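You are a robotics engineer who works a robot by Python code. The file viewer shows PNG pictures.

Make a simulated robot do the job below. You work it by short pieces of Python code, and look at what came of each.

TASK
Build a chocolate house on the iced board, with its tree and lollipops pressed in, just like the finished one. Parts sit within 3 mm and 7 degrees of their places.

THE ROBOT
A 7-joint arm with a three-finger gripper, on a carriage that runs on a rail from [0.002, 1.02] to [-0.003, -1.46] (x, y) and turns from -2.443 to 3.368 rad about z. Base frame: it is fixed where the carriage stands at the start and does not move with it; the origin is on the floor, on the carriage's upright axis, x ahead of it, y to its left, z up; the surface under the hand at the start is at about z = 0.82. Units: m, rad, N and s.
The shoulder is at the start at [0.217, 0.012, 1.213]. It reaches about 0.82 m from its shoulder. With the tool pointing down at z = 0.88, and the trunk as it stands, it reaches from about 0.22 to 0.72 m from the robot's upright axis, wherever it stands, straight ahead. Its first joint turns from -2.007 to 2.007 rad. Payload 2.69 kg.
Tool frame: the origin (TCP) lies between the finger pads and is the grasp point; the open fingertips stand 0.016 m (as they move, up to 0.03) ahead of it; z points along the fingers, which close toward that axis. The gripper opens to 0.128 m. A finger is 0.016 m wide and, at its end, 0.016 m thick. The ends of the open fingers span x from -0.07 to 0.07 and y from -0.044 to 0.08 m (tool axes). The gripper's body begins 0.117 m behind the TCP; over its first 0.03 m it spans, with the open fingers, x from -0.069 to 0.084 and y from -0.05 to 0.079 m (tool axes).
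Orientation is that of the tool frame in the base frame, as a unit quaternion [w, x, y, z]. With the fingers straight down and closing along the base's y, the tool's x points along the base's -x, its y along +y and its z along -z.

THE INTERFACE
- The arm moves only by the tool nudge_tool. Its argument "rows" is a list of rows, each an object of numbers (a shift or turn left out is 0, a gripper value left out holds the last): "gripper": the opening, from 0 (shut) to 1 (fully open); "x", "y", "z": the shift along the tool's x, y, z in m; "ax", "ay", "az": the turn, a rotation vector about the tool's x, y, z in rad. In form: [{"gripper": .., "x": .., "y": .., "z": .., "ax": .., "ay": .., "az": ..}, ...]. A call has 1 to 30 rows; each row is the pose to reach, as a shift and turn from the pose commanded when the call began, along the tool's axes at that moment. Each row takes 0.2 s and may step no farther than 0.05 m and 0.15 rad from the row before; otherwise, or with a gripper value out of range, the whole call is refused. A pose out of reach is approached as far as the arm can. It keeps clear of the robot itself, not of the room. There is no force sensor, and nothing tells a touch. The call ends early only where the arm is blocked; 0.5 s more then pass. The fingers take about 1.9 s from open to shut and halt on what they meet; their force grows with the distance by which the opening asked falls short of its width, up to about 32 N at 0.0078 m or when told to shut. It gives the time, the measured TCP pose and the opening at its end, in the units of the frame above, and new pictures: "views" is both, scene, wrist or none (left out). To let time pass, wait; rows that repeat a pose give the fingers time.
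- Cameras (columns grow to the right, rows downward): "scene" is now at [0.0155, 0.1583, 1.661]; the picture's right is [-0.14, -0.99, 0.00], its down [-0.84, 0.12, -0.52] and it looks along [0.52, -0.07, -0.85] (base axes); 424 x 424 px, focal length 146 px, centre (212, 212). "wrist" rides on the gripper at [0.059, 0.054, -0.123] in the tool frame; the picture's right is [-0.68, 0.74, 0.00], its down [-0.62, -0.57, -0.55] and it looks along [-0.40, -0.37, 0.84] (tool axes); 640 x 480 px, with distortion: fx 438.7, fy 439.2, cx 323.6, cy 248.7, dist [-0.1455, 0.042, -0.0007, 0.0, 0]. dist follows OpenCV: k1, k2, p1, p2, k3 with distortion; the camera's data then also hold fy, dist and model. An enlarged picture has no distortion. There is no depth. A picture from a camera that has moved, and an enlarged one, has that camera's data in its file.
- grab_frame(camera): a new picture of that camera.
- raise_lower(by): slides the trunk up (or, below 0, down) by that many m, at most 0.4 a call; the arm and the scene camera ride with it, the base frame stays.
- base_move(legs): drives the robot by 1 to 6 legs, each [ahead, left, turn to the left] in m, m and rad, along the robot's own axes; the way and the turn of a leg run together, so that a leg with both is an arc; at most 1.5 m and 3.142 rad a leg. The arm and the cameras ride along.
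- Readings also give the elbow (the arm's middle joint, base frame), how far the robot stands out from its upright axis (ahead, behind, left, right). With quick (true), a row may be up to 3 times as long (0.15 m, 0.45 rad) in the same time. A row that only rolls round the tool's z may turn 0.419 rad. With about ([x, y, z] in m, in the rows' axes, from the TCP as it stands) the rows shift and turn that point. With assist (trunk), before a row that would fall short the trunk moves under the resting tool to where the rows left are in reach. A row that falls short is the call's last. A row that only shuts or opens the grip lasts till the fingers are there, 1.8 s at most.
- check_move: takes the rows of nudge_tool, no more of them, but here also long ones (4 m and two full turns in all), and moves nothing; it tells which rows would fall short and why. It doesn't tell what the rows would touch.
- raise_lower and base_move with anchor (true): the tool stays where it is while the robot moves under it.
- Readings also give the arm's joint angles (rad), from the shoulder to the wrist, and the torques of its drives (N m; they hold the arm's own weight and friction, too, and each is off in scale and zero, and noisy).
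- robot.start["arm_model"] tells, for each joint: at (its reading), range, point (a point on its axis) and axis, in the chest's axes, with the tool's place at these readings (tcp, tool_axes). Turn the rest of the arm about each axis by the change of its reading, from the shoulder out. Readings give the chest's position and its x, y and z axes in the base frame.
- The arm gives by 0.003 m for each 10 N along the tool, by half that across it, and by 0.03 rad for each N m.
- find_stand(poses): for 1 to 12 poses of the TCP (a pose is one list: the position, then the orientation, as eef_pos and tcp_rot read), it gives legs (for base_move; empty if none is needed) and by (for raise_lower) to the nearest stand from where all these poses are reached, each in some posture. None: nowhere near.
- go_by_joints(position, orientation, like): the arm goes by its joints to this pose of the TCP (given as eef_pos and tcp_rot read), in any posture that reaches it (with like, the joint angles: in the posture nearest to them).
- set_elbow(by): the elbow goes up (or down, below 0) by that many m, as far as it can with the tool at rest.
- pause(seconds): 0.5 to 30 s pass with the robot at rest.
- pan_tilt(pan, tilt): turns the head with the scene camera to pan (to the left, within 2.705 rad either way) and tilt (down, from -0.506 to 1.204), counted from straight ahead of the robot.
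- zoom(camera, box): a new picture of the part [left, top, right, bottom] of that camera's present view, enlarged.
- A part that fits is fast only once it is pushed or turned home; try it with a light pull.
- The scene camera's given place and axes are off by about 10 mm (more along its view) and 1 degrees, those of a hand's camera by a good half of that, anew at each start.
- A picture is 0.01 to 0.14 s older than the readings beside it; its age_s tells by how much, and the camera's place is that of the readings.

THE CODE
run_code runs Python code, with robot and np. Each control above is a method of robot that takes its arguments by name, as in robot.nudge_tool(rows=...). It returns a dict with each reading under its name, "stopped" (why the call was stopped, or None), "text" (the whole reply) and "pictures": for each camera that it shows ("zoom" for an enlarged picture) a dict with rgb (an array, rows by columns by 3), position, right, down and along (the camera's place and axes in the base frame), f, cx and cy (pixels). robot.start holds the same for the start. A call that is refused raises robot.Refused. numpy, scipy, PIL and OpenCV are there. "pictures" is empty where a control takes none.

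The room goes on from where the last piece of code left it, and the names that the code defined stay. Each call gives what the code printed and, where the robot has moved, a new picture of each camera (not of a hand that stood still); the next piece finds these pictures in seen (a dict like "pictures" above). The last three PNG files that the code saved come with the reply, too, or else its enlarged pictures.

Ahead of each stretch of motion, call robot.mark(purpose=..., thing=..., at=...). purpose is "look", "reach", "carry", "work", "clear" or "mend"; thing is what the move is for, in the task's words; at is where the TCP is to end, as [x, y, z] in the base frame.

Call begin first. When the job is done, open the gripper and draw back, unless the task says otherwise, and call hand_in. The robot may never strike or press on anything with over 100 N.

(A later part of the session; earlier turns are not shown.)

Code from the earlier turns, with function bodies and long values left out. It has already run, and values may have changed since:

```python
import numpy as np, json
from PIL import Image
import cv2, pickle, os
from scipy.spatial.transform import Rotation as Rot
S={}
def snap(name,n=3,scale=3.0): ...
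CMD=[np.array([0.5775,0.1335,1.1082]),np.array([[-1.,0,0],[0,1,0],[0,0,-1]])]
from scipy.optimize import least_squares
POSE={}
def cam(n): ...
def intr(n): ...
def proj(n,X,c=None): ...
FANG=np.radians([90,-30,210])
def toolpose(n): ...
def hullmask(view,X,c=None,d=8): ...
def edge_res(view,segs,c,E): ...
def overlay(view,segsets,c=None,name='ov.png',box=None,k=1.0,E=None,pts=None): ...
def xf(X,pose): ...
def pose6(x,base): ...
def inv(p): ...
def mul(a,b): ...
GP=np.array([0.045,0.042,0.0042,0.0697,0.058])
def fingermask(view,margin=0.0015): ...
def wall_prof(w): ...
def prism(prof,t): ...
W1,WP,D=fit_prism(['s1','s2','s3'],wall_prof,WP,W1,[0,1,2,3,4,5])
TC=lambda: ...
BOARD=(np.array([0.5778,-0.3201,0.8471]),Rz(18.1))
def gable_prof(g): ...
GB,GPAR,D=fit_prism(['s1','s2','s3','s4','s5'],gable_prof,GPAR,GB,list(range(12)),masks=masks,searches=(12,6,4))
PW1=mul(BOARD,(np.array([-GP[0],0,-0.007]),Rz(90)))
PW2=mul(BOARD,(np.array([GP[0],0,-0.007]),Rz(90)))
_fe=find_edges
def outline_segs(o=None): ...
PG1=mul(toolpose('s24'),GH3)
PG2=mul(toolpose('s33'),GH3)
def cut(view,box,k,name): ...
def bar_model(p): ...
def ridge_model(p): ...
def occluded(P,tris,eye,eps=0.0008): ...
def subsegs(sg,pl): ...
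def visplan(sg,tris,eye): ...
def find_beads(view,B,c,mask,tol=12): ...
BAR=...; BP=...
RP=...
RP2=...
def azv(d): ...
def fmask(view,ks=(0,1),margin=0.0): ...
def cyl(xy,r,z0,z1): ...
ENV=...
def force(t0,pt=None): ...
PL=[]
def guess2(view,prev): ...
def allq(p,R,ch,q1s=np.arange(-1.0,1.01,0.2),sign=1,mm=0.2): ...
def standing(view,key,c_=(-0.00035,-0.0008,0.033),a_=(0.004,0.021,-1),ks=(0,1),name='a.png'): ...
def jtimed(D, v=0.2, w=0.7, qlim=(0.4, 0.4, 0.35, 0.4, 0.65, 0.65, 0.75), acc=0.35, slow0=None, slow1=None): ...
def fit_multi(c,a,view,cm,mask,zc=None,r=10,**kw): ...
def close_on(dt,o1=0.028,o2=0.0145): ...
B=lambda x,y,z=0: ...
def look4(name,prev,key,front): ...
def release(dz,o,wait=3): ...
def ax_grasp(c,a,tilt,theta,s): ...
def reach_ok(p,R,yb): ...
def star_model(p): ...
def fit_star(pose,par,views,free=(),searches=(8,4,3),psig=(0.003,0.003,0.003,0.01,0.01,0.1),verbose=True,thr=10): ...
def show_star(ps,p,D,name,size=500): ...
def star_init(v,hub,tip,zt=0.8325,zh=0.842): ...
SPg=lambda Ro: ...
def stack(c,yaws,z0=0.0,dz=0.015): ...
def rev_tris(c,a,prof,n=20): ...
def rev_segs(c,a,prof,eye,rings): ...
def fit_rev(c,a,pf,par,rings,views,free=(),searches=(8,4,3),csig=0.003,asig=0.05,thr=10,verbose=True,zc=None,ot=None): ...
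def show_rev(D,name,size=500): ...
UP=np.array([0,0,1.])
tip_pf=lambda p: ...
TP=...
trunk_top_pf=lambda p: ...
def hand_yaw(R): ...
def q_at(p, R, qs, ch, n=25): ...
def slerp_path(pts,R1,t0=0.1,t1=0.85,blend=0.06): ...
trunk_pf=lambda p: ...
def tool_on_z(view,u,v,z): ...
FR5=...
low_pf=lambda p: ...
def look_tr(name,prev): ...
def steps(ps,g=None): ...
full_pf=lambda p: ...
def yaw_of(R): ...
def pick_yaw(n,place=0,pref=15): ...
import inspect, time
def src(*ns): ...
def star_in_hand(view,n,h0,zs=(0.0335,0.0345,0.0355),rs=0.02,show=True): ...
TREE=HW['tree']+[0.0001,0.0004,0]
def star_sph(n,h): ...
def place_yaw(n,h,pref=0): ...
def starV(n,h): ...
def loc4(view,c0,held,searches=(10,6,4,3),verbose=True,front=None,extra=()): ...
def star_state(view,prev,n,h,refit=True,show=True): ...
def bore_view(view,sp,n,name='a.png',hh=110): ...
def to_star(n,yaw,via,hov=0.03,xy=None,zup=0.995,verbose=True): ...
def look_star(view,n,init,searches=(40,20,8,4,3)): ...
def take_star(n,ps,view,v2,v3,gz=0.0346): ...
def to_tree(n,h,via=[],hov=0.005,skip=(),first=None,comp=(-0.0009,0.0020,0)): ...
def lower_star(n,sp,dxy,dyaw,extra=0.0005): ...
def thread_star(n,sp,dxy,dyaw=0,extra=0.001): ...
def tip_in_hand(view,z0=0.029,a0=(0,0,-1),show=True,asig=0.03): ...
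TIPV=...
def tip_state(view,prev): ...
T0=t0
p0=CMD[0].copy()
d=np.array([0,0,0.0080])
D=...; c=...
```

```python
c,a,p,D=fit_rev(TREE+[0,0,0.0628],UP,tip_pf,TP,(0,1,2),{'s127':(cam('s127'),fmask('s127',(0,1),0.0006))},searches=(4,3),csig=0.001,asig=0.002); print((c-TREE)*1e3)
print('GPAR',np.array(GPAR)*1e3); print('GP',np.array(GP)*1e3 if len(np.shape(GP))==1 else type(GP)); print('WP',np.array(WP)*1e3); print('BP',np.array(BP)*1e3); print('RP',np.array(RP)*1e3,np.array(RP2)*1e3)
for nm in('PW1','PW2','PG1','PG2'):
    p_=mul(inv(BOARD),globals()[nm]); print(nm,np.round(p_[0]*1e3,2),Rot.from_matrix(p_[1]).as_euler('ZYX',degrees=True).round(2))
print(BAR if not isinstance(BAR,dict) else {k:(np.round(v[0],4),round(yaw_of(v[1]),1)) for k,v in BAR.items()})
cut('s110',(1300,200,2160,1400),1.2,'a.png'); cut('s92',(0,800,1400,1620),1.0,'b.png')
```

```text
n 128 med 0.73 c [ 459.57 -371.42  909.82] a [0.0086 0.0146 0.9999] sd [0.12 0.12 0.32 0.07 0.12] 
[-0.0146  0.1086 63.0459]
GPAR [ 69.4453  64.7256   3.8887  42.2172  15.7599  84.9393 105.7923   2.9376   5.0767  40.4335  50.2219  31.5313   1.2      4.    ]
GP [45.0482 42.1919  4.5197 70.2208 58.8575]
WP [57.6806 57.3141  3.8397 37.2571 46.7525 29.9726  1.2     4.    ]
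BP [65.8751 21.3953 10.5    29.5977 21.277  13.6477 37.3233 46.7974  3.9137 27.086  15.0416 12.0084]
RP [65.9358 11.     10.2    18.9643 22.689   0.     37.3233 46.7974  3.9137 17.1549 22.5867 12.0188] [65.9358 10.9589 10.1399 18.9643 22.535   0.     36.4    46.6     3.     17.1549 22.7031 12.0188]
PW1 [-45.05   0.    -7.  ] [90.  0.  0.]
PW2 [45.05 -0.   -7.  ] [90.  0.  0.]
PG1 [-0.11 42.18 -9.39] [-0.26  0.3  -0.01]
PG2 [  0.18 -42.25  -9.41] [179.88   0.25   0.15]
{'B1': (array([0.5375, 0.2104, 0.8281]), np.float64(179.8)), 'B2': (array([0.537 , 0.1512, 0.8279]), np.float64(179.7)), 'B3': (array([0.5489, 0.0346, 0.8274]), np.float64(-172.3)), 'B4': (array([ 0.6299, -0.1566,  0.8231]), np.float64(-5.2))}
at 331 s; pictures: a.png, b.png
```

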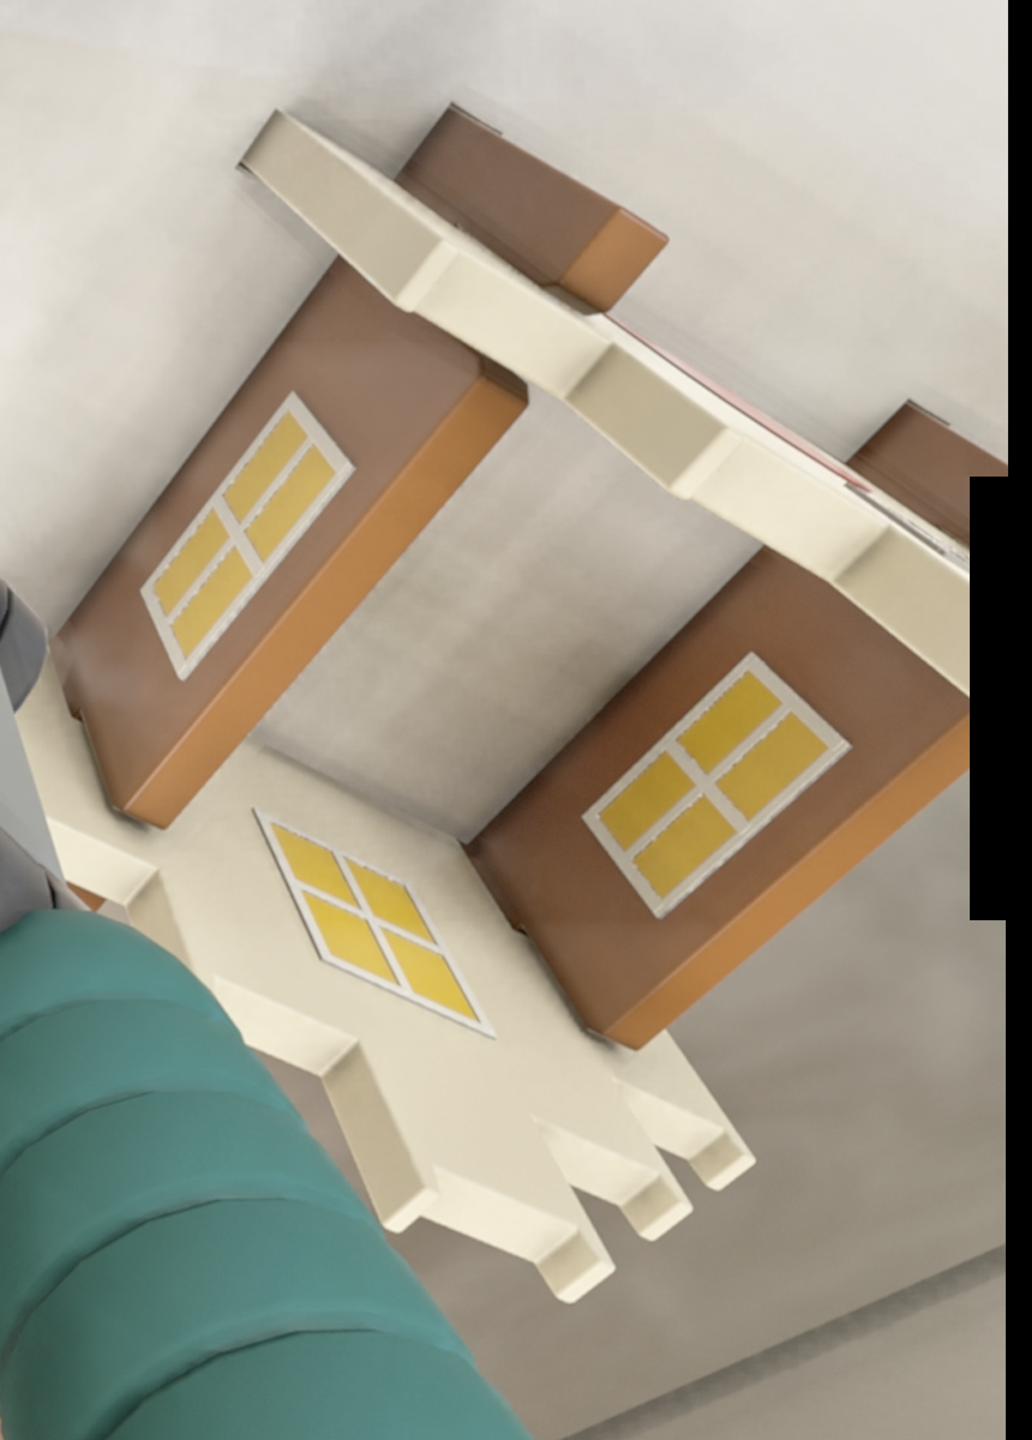

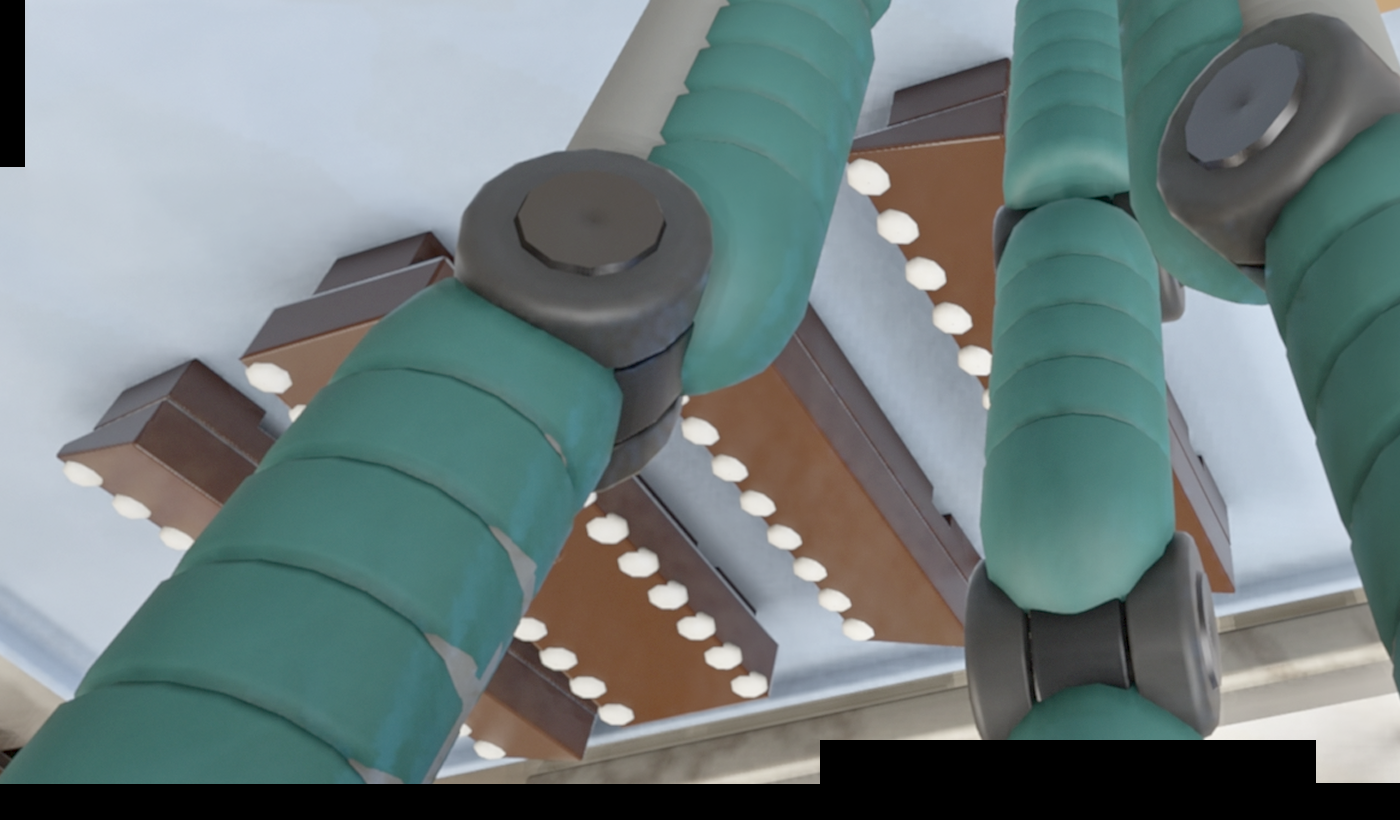

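```python
def earclip(P):
    P=np.asarray(P,float); idx=list(range(len(P))); ar=sum(P[i-1,0]*P[i,1]-P[i,0]*P[i-1,1] for i in idx)
    if ar<0: idx=idx[::-1]
    cr=lambda a,b,c:(b[0]-a[0])*(c[1]-a[1])-(b[1]-a[1])*(c[0]-a[0]); out=[]
    while len(idx)>3:
        for k in range(len(idx)):
            i,j,l=idx[k-1],idx[k],idx[(k+1)%len(idx)]
            if cr(P[i],P[j],P[l])<=1e-12: continue
            if any(cr(P[i],P[j],P[m])>=-1e-14 and cr(P[j],P[l],P[m])>=-1e-14 and cr(P[l],P[i],P[m])>=-1e-14 for m in idx if m not in(i,j,l)): continue
            out.append((i,j,l)); idx.pop(k); break
        else: break
    if len(idx)==3: out.append(tuple(idx))
    return out
def prism_body(prof,t,zmin,skip=lambda a,b:False):
    A,B_=prism(prof,t); n=len(A); tr=[];sg=[]
    for i,j,l in earclip(prof): tr+=[(A[i],A[j],A[l]),(B_[i],B_[j],B_[l])]
    def clip(a,b):
        if max(a[2],b[2])<=zmin: return []
        if a[2]<zmin: a=a+(b-a)*(zmin-a[2])/(b[2]-a[2])
        if b[2]<zmin: b=b+(a-b)*(zmin-b[2])/(a[2]-b[2])
        return [] if skip(a,b) else [(a,b)]
    for i in range(n):
        j=(i+1)%n; tr+=[(A[i],A[j],B_[j]),(A[i],B_[j],B_[i])]
        sg+=clip(A[i],A[j])+clip(B_[i],B_[j])+clip(A[i],B_[i])
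    return np.array(sg),np.array(tr),np.zeros((0,3))
GBODY=prism_body(gable_prof(GPAR),GPAR[2],0.0105,skip=lambda a,b: 0.038<abs(a[0])<0.053 and max(a[2],b[2])<0.04)
WBODY=prism_body(wall_prof(WP),WP[2],0.008,skip=lambda a,b: 0.036<abs(a[0])<0.048 and 0.036<abs(b[0])<0.048)
BBODY=bar_model(BP); RBODY=ridge_model(RP2)
OUTL=(xf(outline_segs(),BOARD),np.zeros((0,3,3)),np.zeros((0,3)))
IDP=(np.zeros(3),np.eye(3))
SC={'outline':[OUTL,IDP],'front':[(FR5,np.zeros((0,3,3)),np.zeros((0,3))),IDP],'W1':[WBODY,PW1],'W2':[WBODY,PW2],'G1':[GBODY,PG1],'G2':[GBODY,PG2]}
def other_mask(view,c):
    m=np.zeros(S[view]['rgb'].shape[:2],np.uint8); A=np.linspace(0,2*np.pi,10,endpoint=False)
    TV=np.r_[np.c_[0.031*np.cos(A),0.031*np.sin(A),0*A],np.c_[0.031*np.cos(A),0.031*np.sin(A),0*A+0.007],np.c_[0.016*np.cos(A),0.016*np.sin(A),0*A+0.052],np.c_[0.009*np.cos(A),0.009*np.sin(A),0*A+0.072],[[0,0,0.09]]]+TREE
    for X in PL[:4]+[TV]:
        if ((np.asarray(X)-c[0])@c[1][:,2]).min()>0.02: m|=hullmask(view,X,c,d=6)
    return m
def scene_fit(views,bodies,free={},held=None,searches=(10,5,3),csig=(0.002,0.003),fixcam=False,verbose=True,thr=9,only=None):
    # views: {view: first camera guess}; bodies: {name:[body,pose]}; free: {name: six sigmas in the body's own axes}; held: [body, pose in tool, six sigmas]
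    vs=list(views); fr=list(free); nv=0 if fixcam else len(vs); x=np.zeros(6*(nv+len(fr)+(held is not None))); t0={v:mul(views[v],inv(TC())) for v in vs}; tr={}
    for v in vs:
        keep=POSE.pop(v,None); tr[v]=toolpose(v)
        if keep is not None: POSE[v]=keep
    loc=lambda y,p:mul(p,(y[:3],Rot.from_rotvec(y[3:]).as_matrix()))
    def get(x):
        T_={v:(t0[v] if fixcam else pose6(x[6*i:6*i+6],t0[v])) for i,v in enumerate(vs)}; P={k:b[1] for k,b in bodies.items()}
        for i,k in enumerate(fr): P[k]=loc(x[6*(nv+i):6*(nv+i)+6],P[k])
        return T_,P,(loc(x[-6:],held[1]) if held is not None else None)
    MK_={v:fingermask(v) for v in vs}
    for sr in searches:
        T_,P,Hh=get(x); D=[]
        for v in vs:
            c=mul(T_[v],TC()); it={k:(bodies[k][0],P[k]) for k in bodies}
            if held is not None: it['held']=(held[0],mul(T_[v],Hh))
            tw=np.concatenate([xf(b[1],p) for b,p in it.values() if len(b[1])]); m=MK_[v]|other_mask(v,c); mb=m.copy()
            for b,p in it.values():
                if not len(b[2]): continue
                Bw=xf(b[2],p)
                for q,(u,w) in zip(Bw,proj(v,Bw,c)):
                    dd=(q-c[0])@c[1][:,2]
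                    if abs(u)<9999 and abs(w)<9999 and dd>0.03: cv2.circle(mb,(int(u),int(w)),int(intr(v)[0]*0.0048/dd*np.linalg.norm(q-c[0])/dd+sr/2),1,-1)
            for k,(b,p) in it.items():
                if only is not None and k not in only: continue
                sw=xf(b[0],p); pl=visplan(sw,tw,c[0]); ss=subsegs(sw,pl); pl=pl[((ss-c[0])@c[1][:,2]).min(1)>0.04]
                E=_fe(v,subsegs(sw,pl),c,sr,9,(mb if k!='held' else mb&(MK_[v]|(mb^m))),0,thr,3); Bd=np.zeros((0,3))
                if len(b[2]):
                    Bw=xf(b[2],p); Bd=find_beads(v,Bw,c,MK_[v],tol=sr+4)
                    if len(Bd): q=Bw[Bd[:,0].astype(int)]; Bd=Bd[~occluded(q-(q-c[0])*0.03,tw,c[0])]
                D.append((v,k,b,pl,E,Bd))
        def res(x):
            T_,P,Hh=get(x); r=[]; C_={v:mul(T_[v],TC()) for v in vs}
            for v,k,b,pl,E,Bd in D:
                p=P[k] if k!='held' else mul(T_[v],Hh)
                if len(E): r.append(edge_res(v,subsegs(xf(b[0],p),pl),C_[v],E))
                if len(Bd): r.append(((proj(v,xf(b[2][Bd[:,0].astype(int)],p),C_[v])-Bd[:,1:])*1.2).ravel())
            if not fixcam:
                for v in vs: r+=[(T_[v][0]-tr[v][0])/csig[0],Rot.from_matrix(T_[v][1]@tr[v][1].T).as_rotvec()/csig[1]]
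            for i,k in enumerate(fr): r.append(x[6*(nv+i):6*(nv+i)+6]/np.array(free[k]))
            if held is not None: r.append(x[-6:]/np.array(held[2]))
            return np.concatenate(r)
        def loss(z):
            o=np.array([np.log1p(z),1/(1+z),-1/(1+z)**2]); n=len(x); o[0,-n:]=z[-n:]; o[1,-n:]=1; o[2,-n:]=0; return o
        sol=least_squares(res,x,loss=loss,f_scale=2.0 if sr>6 else 0.9,x_scale=0.001); x=sol.x
    T_,P,Hh=get(x); sd=np.sqrt(np.diag(np.linalg.inv(sol.jac.T@sol.jac))); f=sol.fun[:-len(x)]
    for v in vs: POSE[v]=mul(T_[v],TC())
    if verbose:
        print('fit n',len(f),'med',np.median(np.abs(f)).round(2),'inl',(np.abs(f)<1.5).mean().round(2),{k:sum(len(d[4]) for d in D if d[1]==k) for k in dict.fromkeys(d[1] for d in D)},'beads',sum(len(d[5]) for d in D))
        if not fixcam:
            for i,v in enumerate(vs): c=S[v]['cmd']; print(' ',v,'-cmd',np.round((T_[v][0]-c[0])*1e3,2),'-readings',np.round((T_[v][0]-tr[v][0])*1e3,2),'deg',np.degrees(Rot.from_matrix(T_[v][1]@c[1].T).as_rotvec()).round(2),'sd',(sd[6*i:6*i+3]*1e3).round(2))
        for i,k in enumerate(fr):
            p=mul(inv(BOARD),P[k]); print(' ',k,'board',np.round(p[0]*1e3,2),Rot.from_matrix(p[1]).as_euler('ZYX',degrees=True).round(2),'moved',np.round(x[6*(nv+i):6*(nv+i)+3]*1e3,2),np.degrees(x[6*(nv+i)+3:6*(nv+i)+6]).round(2),'sd',(sd[6*(nv+i):6*(nv+i)+3]*1e3).round(2))
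        if held is not None: print('  held in tool',np.round(Hh[0]*1e3,2),'moved',np.round(x[-6:-3]*1e3,2),np.degrees(x[-3:]).round(2),'sd',(sd[-6:-3]*1e3).round(2),np.degrees(sd[-3:]).round(2))
    DD_=[(v,k,subsegs(xf(b[0],P[k] if k!='held' else mul(T_[v],Hh)),pl),E) for v,k,b,pl,E,Bd in D]
    return P,Hh,DD_
def show_scene(view,DD_,name='a.png',box=None,k=0.7):
    it=[d for d in DD_ if d[0]==view]; a=[d[2] for d in it if d[1]!='held']; b=[d[2] for d in it if d[1]=='held']
    overlay(view,[np.concatenate(a) if a else np.zeros((0,2,3))]+b,name=name,box=box,k=k,E=np.concatenate([d[3] for d in it]))
GS_=[0.0006,0.0005,0.0004,0.01,0.004,0.006]; WS_=[0.0005,0.0005,0.0004,0.01,0.003,0.005]
vs=['s95','s103','s110','s99','s106','s127']
bod={k:v for k,v in SC.items() if k!='front'}
t_=time.time(); P_,_,DD_=scene_fit({v:cam(v) for v in vs},bod,free={'G1':GS_,'G2':GS_,'W1':WS_,'W2':WS_},searches=(6,4,3)); print(time.time()-t_)
show_scene('s110',DD_,box=(1300,200,2160,1400),k=1.2)
```

```text
fit n 1641 med 0.17 inl 0.93 {'outline': 425, 'W1': 185, 'W2': 19, 'G1': 747, 'G2': 265} beads 0
  s95 -cmd [ 1.47 -2.59  0.45] -readings [ 0.02 -1.29 -0.06] deg [0.09 0.17 0.01] sd [0.14 0.16 0.08]
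  s103 -cmd [ 0.92 -2.7  -0.16] -readings [ 0.03 -0.5   1.07] deg [ 0.12 -0.03  0.18] sd [0.14 0.16 0.08]
  s110 -cmd [ 1.45 -2.41  0.17] -readings [ 0.49 -1.02 -0.23] deg [-0.03  0.12 -0.02] sd [0.14 0.16 0.08]
  s99 -cmd [ 0.19 -2.06  0.46] -readings [ 0.58 -0.81  0.13] deg [0.06 0.15 0.04] sd [0.09 0.08 0.12]
  s106 -cmd [ 0.3  -2.26  0.34] -readings [-0.61 -1.03 -0.64] deg [ 0.23  0.06 -0.01] sd [0.1  0.09 0.12]
  s127 -cmd [ 0.58 -2.11  0.4 ] -readings [ 1.25 -0.84  0.28] deg [-0.16  0.05  0.2 ] sd [0.13 0.14 0.09]
  G1 board [-0.98 42.78 -7.68] [-0.05 -0.02  0.12] moved [-0.88  0.6   1.71] [ 0.12 -0.32  0.2 ] sd [0.17 0.07 0.2 ]
  G2 board [  0.06 -42.41  -9.07] [179.94  -0.09   0.04] moved [0.12 0.16 0.35] [-0.11 -0.34  0.07] sd [0.37 0.26 0.28]
  W1 board [-45.39   0.39  -7.58] [90.05  0.08  0.77] moved [ 0.39  0.34 -0.58] [0.77 0.08 0.05] sd [0.06 0.35 0.24]
  W2 board [45.03  0.44 -7.  ] [90.    0.03 -0.01] moved [ 0.44  0.02 -0.  ] [-0.01  0.03 -0.  ] sd [0.1 0.5 0.4]
19.36732053756714
at 331 s; pictures: a.png
```

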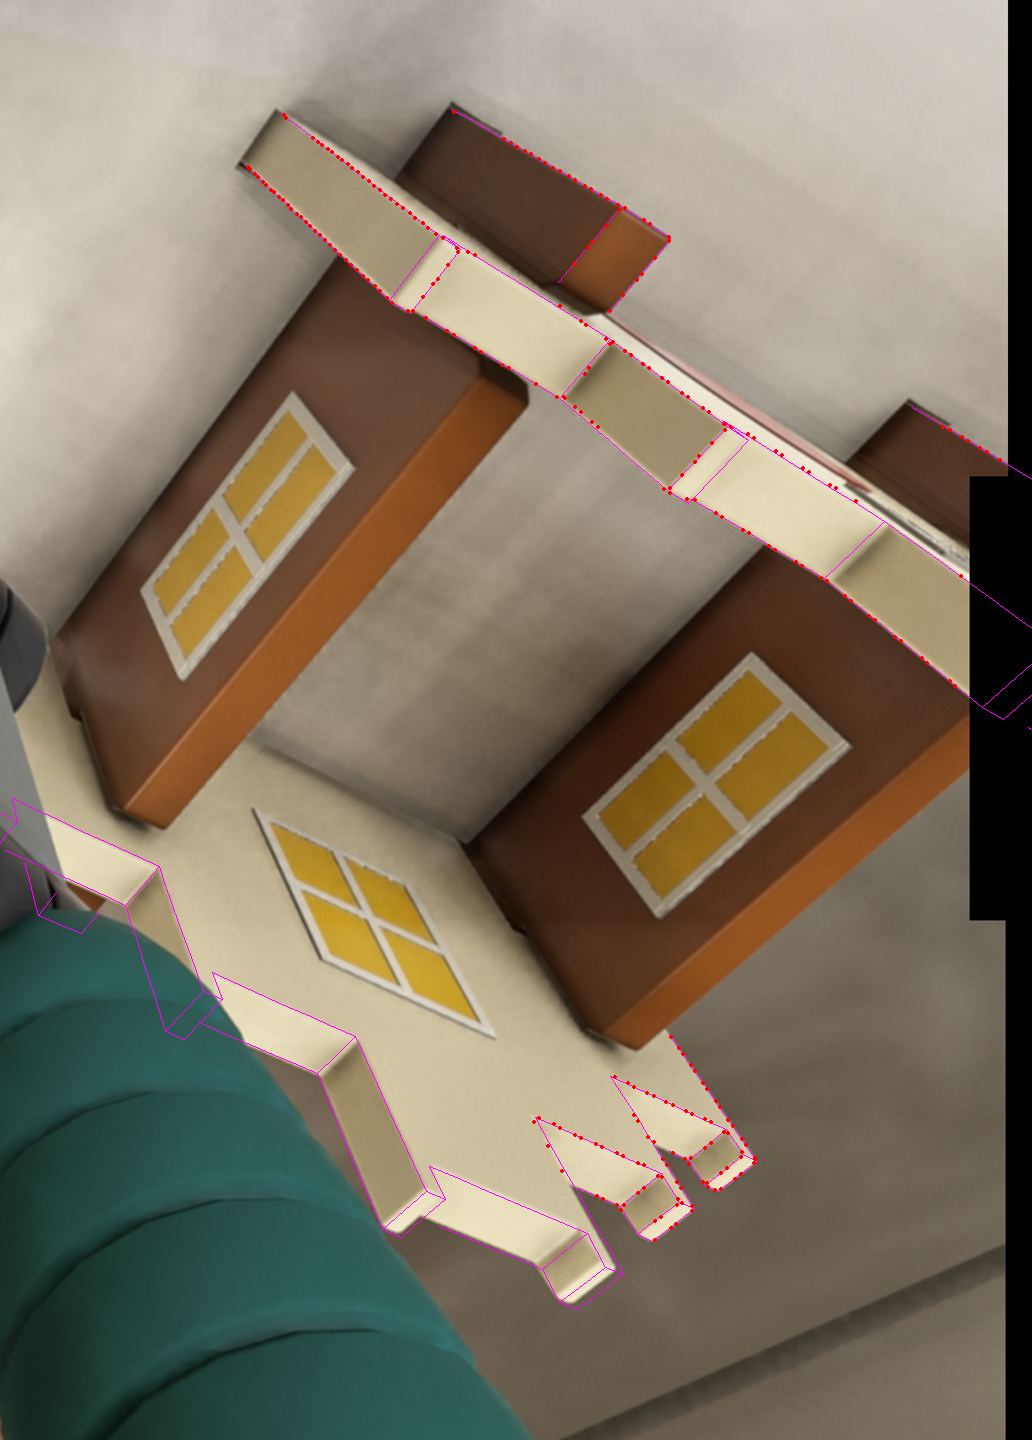

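```python
WBODY=prism_body(wall_prof(WP),WP[2],0.008,skip=lambda a,b: 0.036<abs(a[0])<0.048 and 0.036<abs(b[0])<0.048 and a[0]*b[0]>0)
SC['W1'][0]=WBODY; SC['W2'][0]=WBODY
print([ (np.round(np.mean(X,0),3), np.round(np.ptp(X,axis=0),3)) for X in PL])
v='s110'; m=fingermask(v); m2=other_mask(v,cam(v)); im=S[v]['rgb'].copy(); im[m>0]//=2; im[m2>0,0]=255
Image.fromarray(im).resize((1080,810)).save('a.png')
lst=[]
for v in S:
    if v in POSE and 'cmd' in S[v]:
        c=cam(v); uv=proj(v,np.array([B(0,0,70)]))[0]; p=xf(c[0],inv(BOARD))
        if (B(0,0,70)-c[0])@c[1][:,2]>0.05 and -100<uv[0]<2260 and -100<uv[1]<1700: lst.append(v); print(v,np.round(p*1e3),np.round(uv),round(S[v]['opening'],3))
```

```text
[(array([ 0.413, -0.304,  0.86 ]), array([0.026, 0.026, 0.058])), (array([ 0.451, -0.28 ,  0.86 ]), array([0.026, 0.026, 0.058])), (array([ 0.488, -0.255,  0.86 ]), array([0.026, 0.026, 0.058])), (array([ 0.612, -0.215,  0.86 ]), array([0.026, 0.026, 0.058])), (array([ 0.459, -0.372,  0.884]), array([0.008, 0.008, 0.074]))]
s0 [109. 497. 378.] [ 137. 1231.] 0.128
s1 [172. 690. 378.] [ -89. 1450.] 0.128
s6 [-76. 148. 272.] [535. 815.] 0.015
s7 [-119.   21.  188.] [1130. 1097.] 0.015
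s8 [-119.   21.  175.] [1137. 1171.] 0.015
s9 [-119.   22.  168.] [1135. 1218.] 0.015
s12 [-70. 116. 260.] [586. 724.] 0.015
s13 [-28.  22. 179.] [911. 407.] 0.015
s14 [-30.  20. 172.] [908. 443.] 0.015
s15 [-30.  28. 170.] [879. 445.] 0.015
s16 [-30.  26. 172.] [910. 435.] 0.015
s17 [-28.  38. 164.] [821. 439.] 0.015
s20 [ 28. 128. 329.] [1099.  656.] 0.015
s21 [ 22. 114. 274.] [1112.  733.] 0.015
s22 [ 21. 115. 221.] [1115.  914.] 0.015
s23 [ 23. 116. 219.] [1114.  924.] 0.015
s24 [ 23. 116. 209.] [1112.  968.] 0.015
s27 [ -29. -100.  349.] [1048.  511.] 0.015
s28 [ -23. -116.  274.] [1104.  739.] 0.015
s29 [ -23. -116.  221.] [1110.  916.] 0.015
s30 [ -23. -116.  217.] [1112.  932.] 0.015
s31 [ -20. -115.  215.] [1123.  937.] 0.015
s32 [ -26. -115.  212.] [1114.  949.] 0.015
s33 [ -27. -116.  209.] [1113.  966.] 0.015
s45 [-52. 245. 216.] [ 742. 1332.] 0.035
s50 [ 15. 344. 237.] [ 397. 1062.] 0.024
s67 [ 19. 271. 230.] [ 787. 1106.] 0.024
s77 [ -5. 197. 217.] [330. 108.] 0.024
s78 [ 45. 209. 149.] [371. 829.] 0.024
s79 [ 46. 208. 134.] [303. 915.] 0.024
s80 [ 46. 208. 133.] [304. 915.] 0.024
s81 [ 46. 208. 134.] [303. 915.] 0.024
s82 [ 45. 209. 134.] [306. 920.] 0.036
s86 [-158.   51.  204.] [1930. 1030.] 0.008
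s87 [-159.   53.  191.] [1959. 1100.] 0.008
s88 [-159.   53.  188.] [1981. 1121.] 0.008
s89 [-159.   54.  184.] [1990. 1139.] 0.008
s90 [-159.   53.  185.] [1992. 1139.] 0.008
s91 [-159.   53.  185.] [1993. 1132.] 0.031
s95 [-157.   51.  231.] [1829.  904.] 0.017
s96 [-158.   53.  223.] [1849.  951.] 0.017
s97 [-158.   54.  202.] [1915. 1047.] 0.017
s98 [-159.   53.  152.] [2187. 1390.] 0.017
s99 [-159.   53.  150.] [2199. 1402.] 0.026
s103 [-159.   52.  230.] [1819.  922.] 0.017
s104 [-159.   54.  204.] [1900. 1040.] 0.017
s105 [-161.   52.  167.] [2057. 1283.] 0.017
s106 [-161.   52.  167.] [2061. 1286.] 0.026
s110 [-156.   53.  230.] [1832.  908.] 0.017
s111 [-157.   54.  182.] [2021. 1152.] 0.017
s112 [-157.   54.  182.] [2022. 1153.] 0.026
s116 [-157.   54.  230.] [1832.  908.] 0.017
s117 [-156.   55.  197.] [1965. 1055.] 0.017
s118 [-156.   55.  195.] [1970. 1061.] 0.024
s122 [-158.   54.  224.] [1842.  945.] 0.016
s123 [-158.   54.  212.] [1874.  995.] 0.016
s124 [-158.   54.  208.] [1890. 1014.] 0.016
s125 [-158.   55.  207.] [1891. 1015.] 0.016
s126 [-158.   54.  208.] [1890. 1015.] 0.016
s127 [-157.   53.  208.] [1891. 1015.] 0.029
at 331 s; pictures: a.png
```

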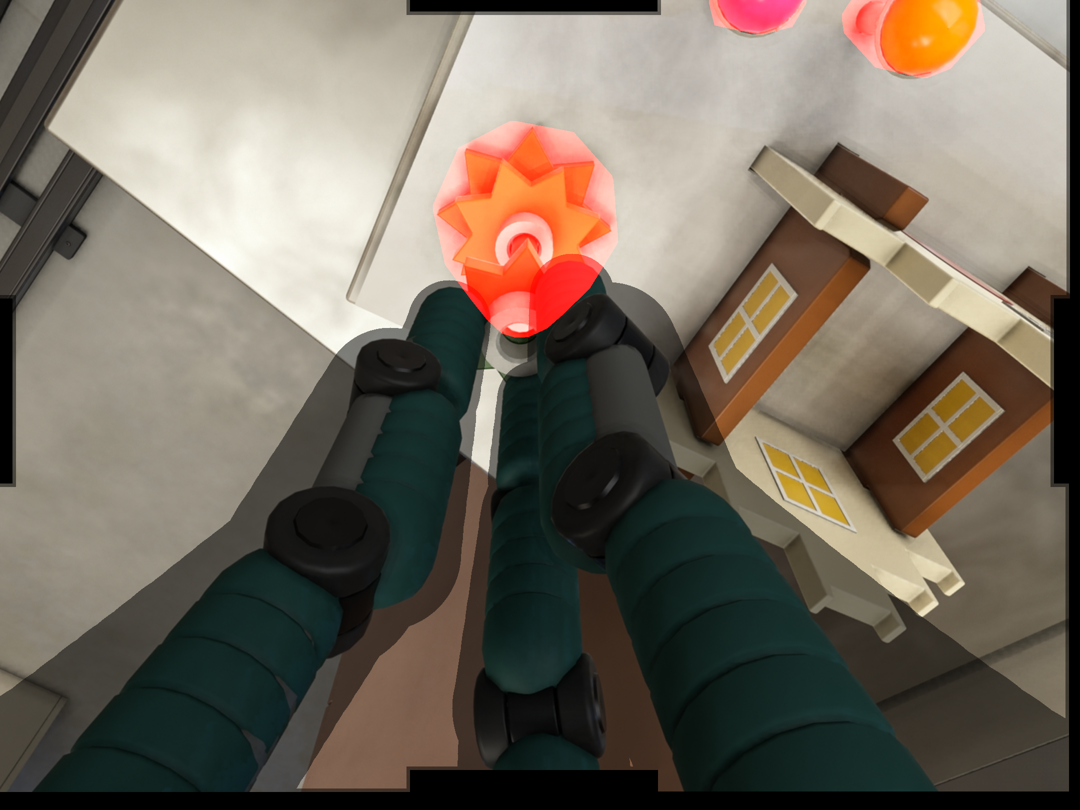

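```python
_fm0=fingermask; _FM={}
def tight(view):
    if view in _FM: return _FM[view]
    s=S[view]; g=_fm0(view,0.003); im=cv2.GaussianBlur(s['rgb'],(5,5),0).astype(int); R_,G_,B_=im[...,0],im[...,1],im[...,2]
    teal=((G_>R_*1.25+4)&(B_>R_*1.12+2)&(G_>=B_-3)&(B_>0.62*G_)).astype(np.uint8)&g
    teal=cv2.morphologyEx(teal,cv2.MORPH_OPEN,np.ones((5,5),np.uint8)); m=cv2.dilate(cv2.morphologyEx(teal,cv2.MORPH_CLOSE,np.ones((21,21),np.uint8)),cv2.getStructuringElement(cv2.MORPH_ELLIPSE,(21,21)))
    o=s['opening']; Rr=o/2+0.008; r2=np.interp(o,[0,0.0153,0.0397,0.128],[0.0155,0.023,0.0355,0.08]); dz=np.interp(o,[0,0.0153,0.04,0.07,0.128],[-0.0035,-0.0019,0,0,-0.0144])
    for k in range(3):
        er=np.array([np.cos(FANG[k]),np.sin(FANG[k]),0]); et=np.array([-er[1],er[0],0]); A=np.linspace(0,2*np.pi,16,endpoint=False)
        disc=lambda r,z,rad,w: np.concatenate([(er*r+[0,0,z]+et*sw)+np.outer(np.cos(A),er)*rad+np.outer(np.sin(A),[0,0,1])*rad for sw in(-w,w)])
        for X in(disc(Rr+0.0062,-0.0126+dz,0.0095,0.0105),disc(r2,-0.055+dz,0.0098,0.0108),np.r_[disc(Rr+0.0062,-0.0126+dz,0.006,0.008),disc(r2,-0.055+dz,0.006,0.008)]):
            m|=hullmask(view,X,TC(),d=6)
    m|=cv2.dilate((s['rgb'].max(2)==0).astype(np.uint8),np.ones((15,15),np.uint8)); _FM[view]=m; return m
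fingermask=lambda view,margin=None: tight(view)
out=Image.new('RGB',(1440,1080))
for i,v in enumerate(['s110','s82','s127','s45']):
    im=S[v]['rgb'].copy(); m=tight(v); im[m>0,0]=np.clip(im[m>0,0].astype(int)+90,0,255); out.paste(Image.fromarray(im).resize((720,540)),((i%2)*720,(i//2)*540))
out.save('a.png')
```

```text
at 331 s; pictures: a.png
```

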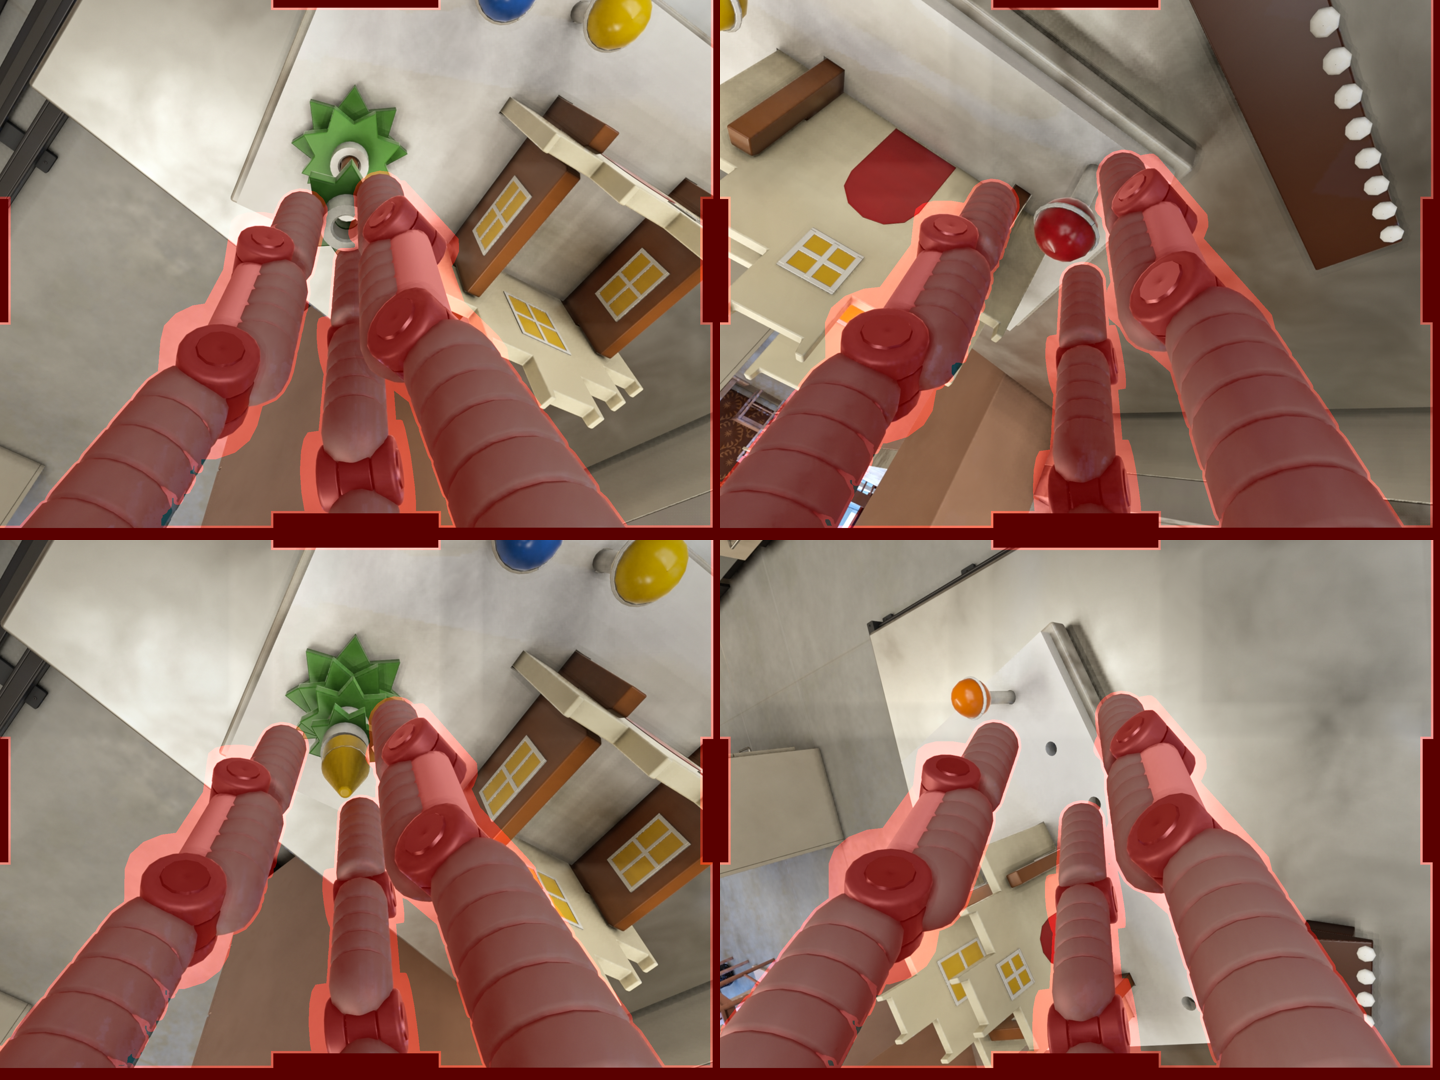

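```python
def gbody(g): return prism_body(gable_prof(g),g[2],0.0105,skip=lambda a,b: 0.038<abs(a[0])<0.053 and max(a[2],b[2])<0.04)
def shape_fit(vs,g0,free,P0,searches=(6,4,3)):
    g0=np.array(g0,float); nv=len(vs); names=['G1','G2','W1','W2']; x=np.zeros(6*nv+24+len(free)); t0={v:toolpose(v) for v in vs}; tr={}
    for v in vs: keep=POSE.pop(v); tr[v]=toolpose(v); POSE[v]=keep
    loc=lambda y,p:mul(p,(y[:3],Rot.from_rotvec(y[3:]).as_matrix())); sg0=gbody(g0)[0]; J=[]
    for f in free: g=g0.copy(); g[f]+=1e-5; J.append((gbody(g)[0]-sg0)/1e-5)
    J=np.array(J); sig=np.r_[[0.0007,0.0006,0.00003,0.01,0.003,0.006]*2,[0.0005,0.0005,0.0003,0.01,0.003,0.005]*2]
    def get(x):
        return {v:pose6(x[6*i:6*i+6],t0[v]) for i,v in enumerate(vs)},{k:loc(x[6*(nv+i):6*(nv+i)+6],P0[k]) for i,k in enumerate(names)},sg0+np.tensordot(x[-len(free):],J,1)
    for sr in searches:
        T_,P,sg=get(x); g=g0.copy(); g[free]+=x[-len(free):]; gb=gbody(g); tw=np.concatenate([xf((gb if k[0]=='G' else WBODY)[1],P[k]) for k in names]); D=[]
        W=lambda k,P,sg: OUTL[0] if k=='o' else xf(sg if k[0]=='G' else WBODY[0],P[k])
        for v in vs:
            c=mul(T_[v],TC()); m=tight(v)|other_mask(v,c)
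            for k in names+['o']:
                sw=W(k,P,sg); pl=visplan(sw,tw,c[0]); pl=pl[((subsegs(sw,pl)-c[0])@c[1][:,2]).min(1)>0.04]; D.append((v,k,pl,_fe(v,subsegs(sw,pl),c,sr,9,m,0,9,3)))
        def res(x):
            T_,P,sg=get(x); r=[edge_res(v,subsegs(W(k,P,sg),pl),mul(T_[v],TC()),E) for v,k,pl,E in D if len(E)]
            for v in vs: r+=[(T_[v][0]-tr[v][0])/0.0007,Rot.from_matrix(T_[v][1]@tr[v][1].T).as_rotvec()/0.0012]
            return np.concatenate(r+[x[6*nv:6*nv+24]/sig,x[-len(free):]/0.002])
        def loss(z):
            o=np.array([np.log1p(z),1/(1+z),-1/(1+z)**2]); n=len(x); o[0,-n:]=z[-n:]; o[1,-n:]=1; o[2,-n:]=0; return o
        sol=least_squares(res,x,loss=loss,f_scale=1.5 if sr>4 else 0.9,x_scale=0.001); x=sol.x
    T_,P,sg=get(x); g=g0.copy(); g[free]+=x[-len(free):]; f=sol.fun[:-len(x)]; sd=np.sqrt(np.diag(np.linalg.inv(sol.jac.T@sol.jac)))
    print('n',len(f),'med',np.median(np.abs(f)).round(2),'inl',(np.abs(f)<1.5).mean().round(2)); print('g',np.round(g*1e3,2),'sd',np.round(sd[-len(free):]*1e3,2))
    for i,k in enumerate(names): p=mul(inv(BOARD),P[k]); print(k,np.round(p[0]*1e3,2),Rot.from_matrix(p[1]).as_euler('ZYX',degrees=True).round(2),np.round(sd[6*(nv+i):6*(nv+i)+3]*1e3,2))
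    for v in vs: POSE[v]=mul(T_[v],TC()); print(v,np.round((T_[v][0]-tr[v][0])*1e3,2),end='; ')
    return g,P,[(v,k,subsegs(W(k,P,sg),pl),E) for v,k,pl,E in D]
P0={k:SC[k][1] for k in['G1','G2','W1','W2']}
t_=time.time(); GPAR2,PH,DD_=shape_fit(['s45','s77','s82','s110','s99','s127','s67'],GPAR,[0,1,2,3,4,5,6,7,8],P0,searches=(8,5,3)); print(time.time()-t_)
show_scene('s110',DD_,box=(1300,200,2160,1400),k=1.0); show_scene('s82',DD_,name='b.png',box=(0,100,1100,1400),k=1.0)
```

```text
n 3035 med 0.24 inl 0.93
g [ 69.39  65.23   3.95  42.34  15.29  85.33 105.44   2.58   5.01  40.43  50.22  31.53   1.2    4.  ] sd [0.03 0.07 0.01 0.03 0.02 0.07 0.06 0.02 0.02]
G1 [-0.13 42.55 -9.39] [-0.11  0.15  0.03] [0.04 0.05 0.03]
G2 [ -0.12 -42.57  -9.42] [-179.99   -0.11    0.04] [0.07 0.12 0.03]
W1 [-45.23   0.43  -7.32] [89.86  0.02  0.22] [0.06 0.13 0.09]
W2 [44.89  0.43 -7.46] [89.99 -0.06  0.2 ] [0.08 0.1  0.08]
s45 [-1.23 -1.54  0.75]; s77 [-0.15 -1.21  0.78]; s82 [ 0.28 -1.97 -0.43]; s110 [ 0.35 -0.94 -0.2 ]; s99 [ 0.5  -0.79  0.26]; s127 [ 1.06 -0.79  0.24]; s67 [-1.67 -1.09  0.81]; 22.44617772102356
at 331 s; pictures: a.png, b.png
```

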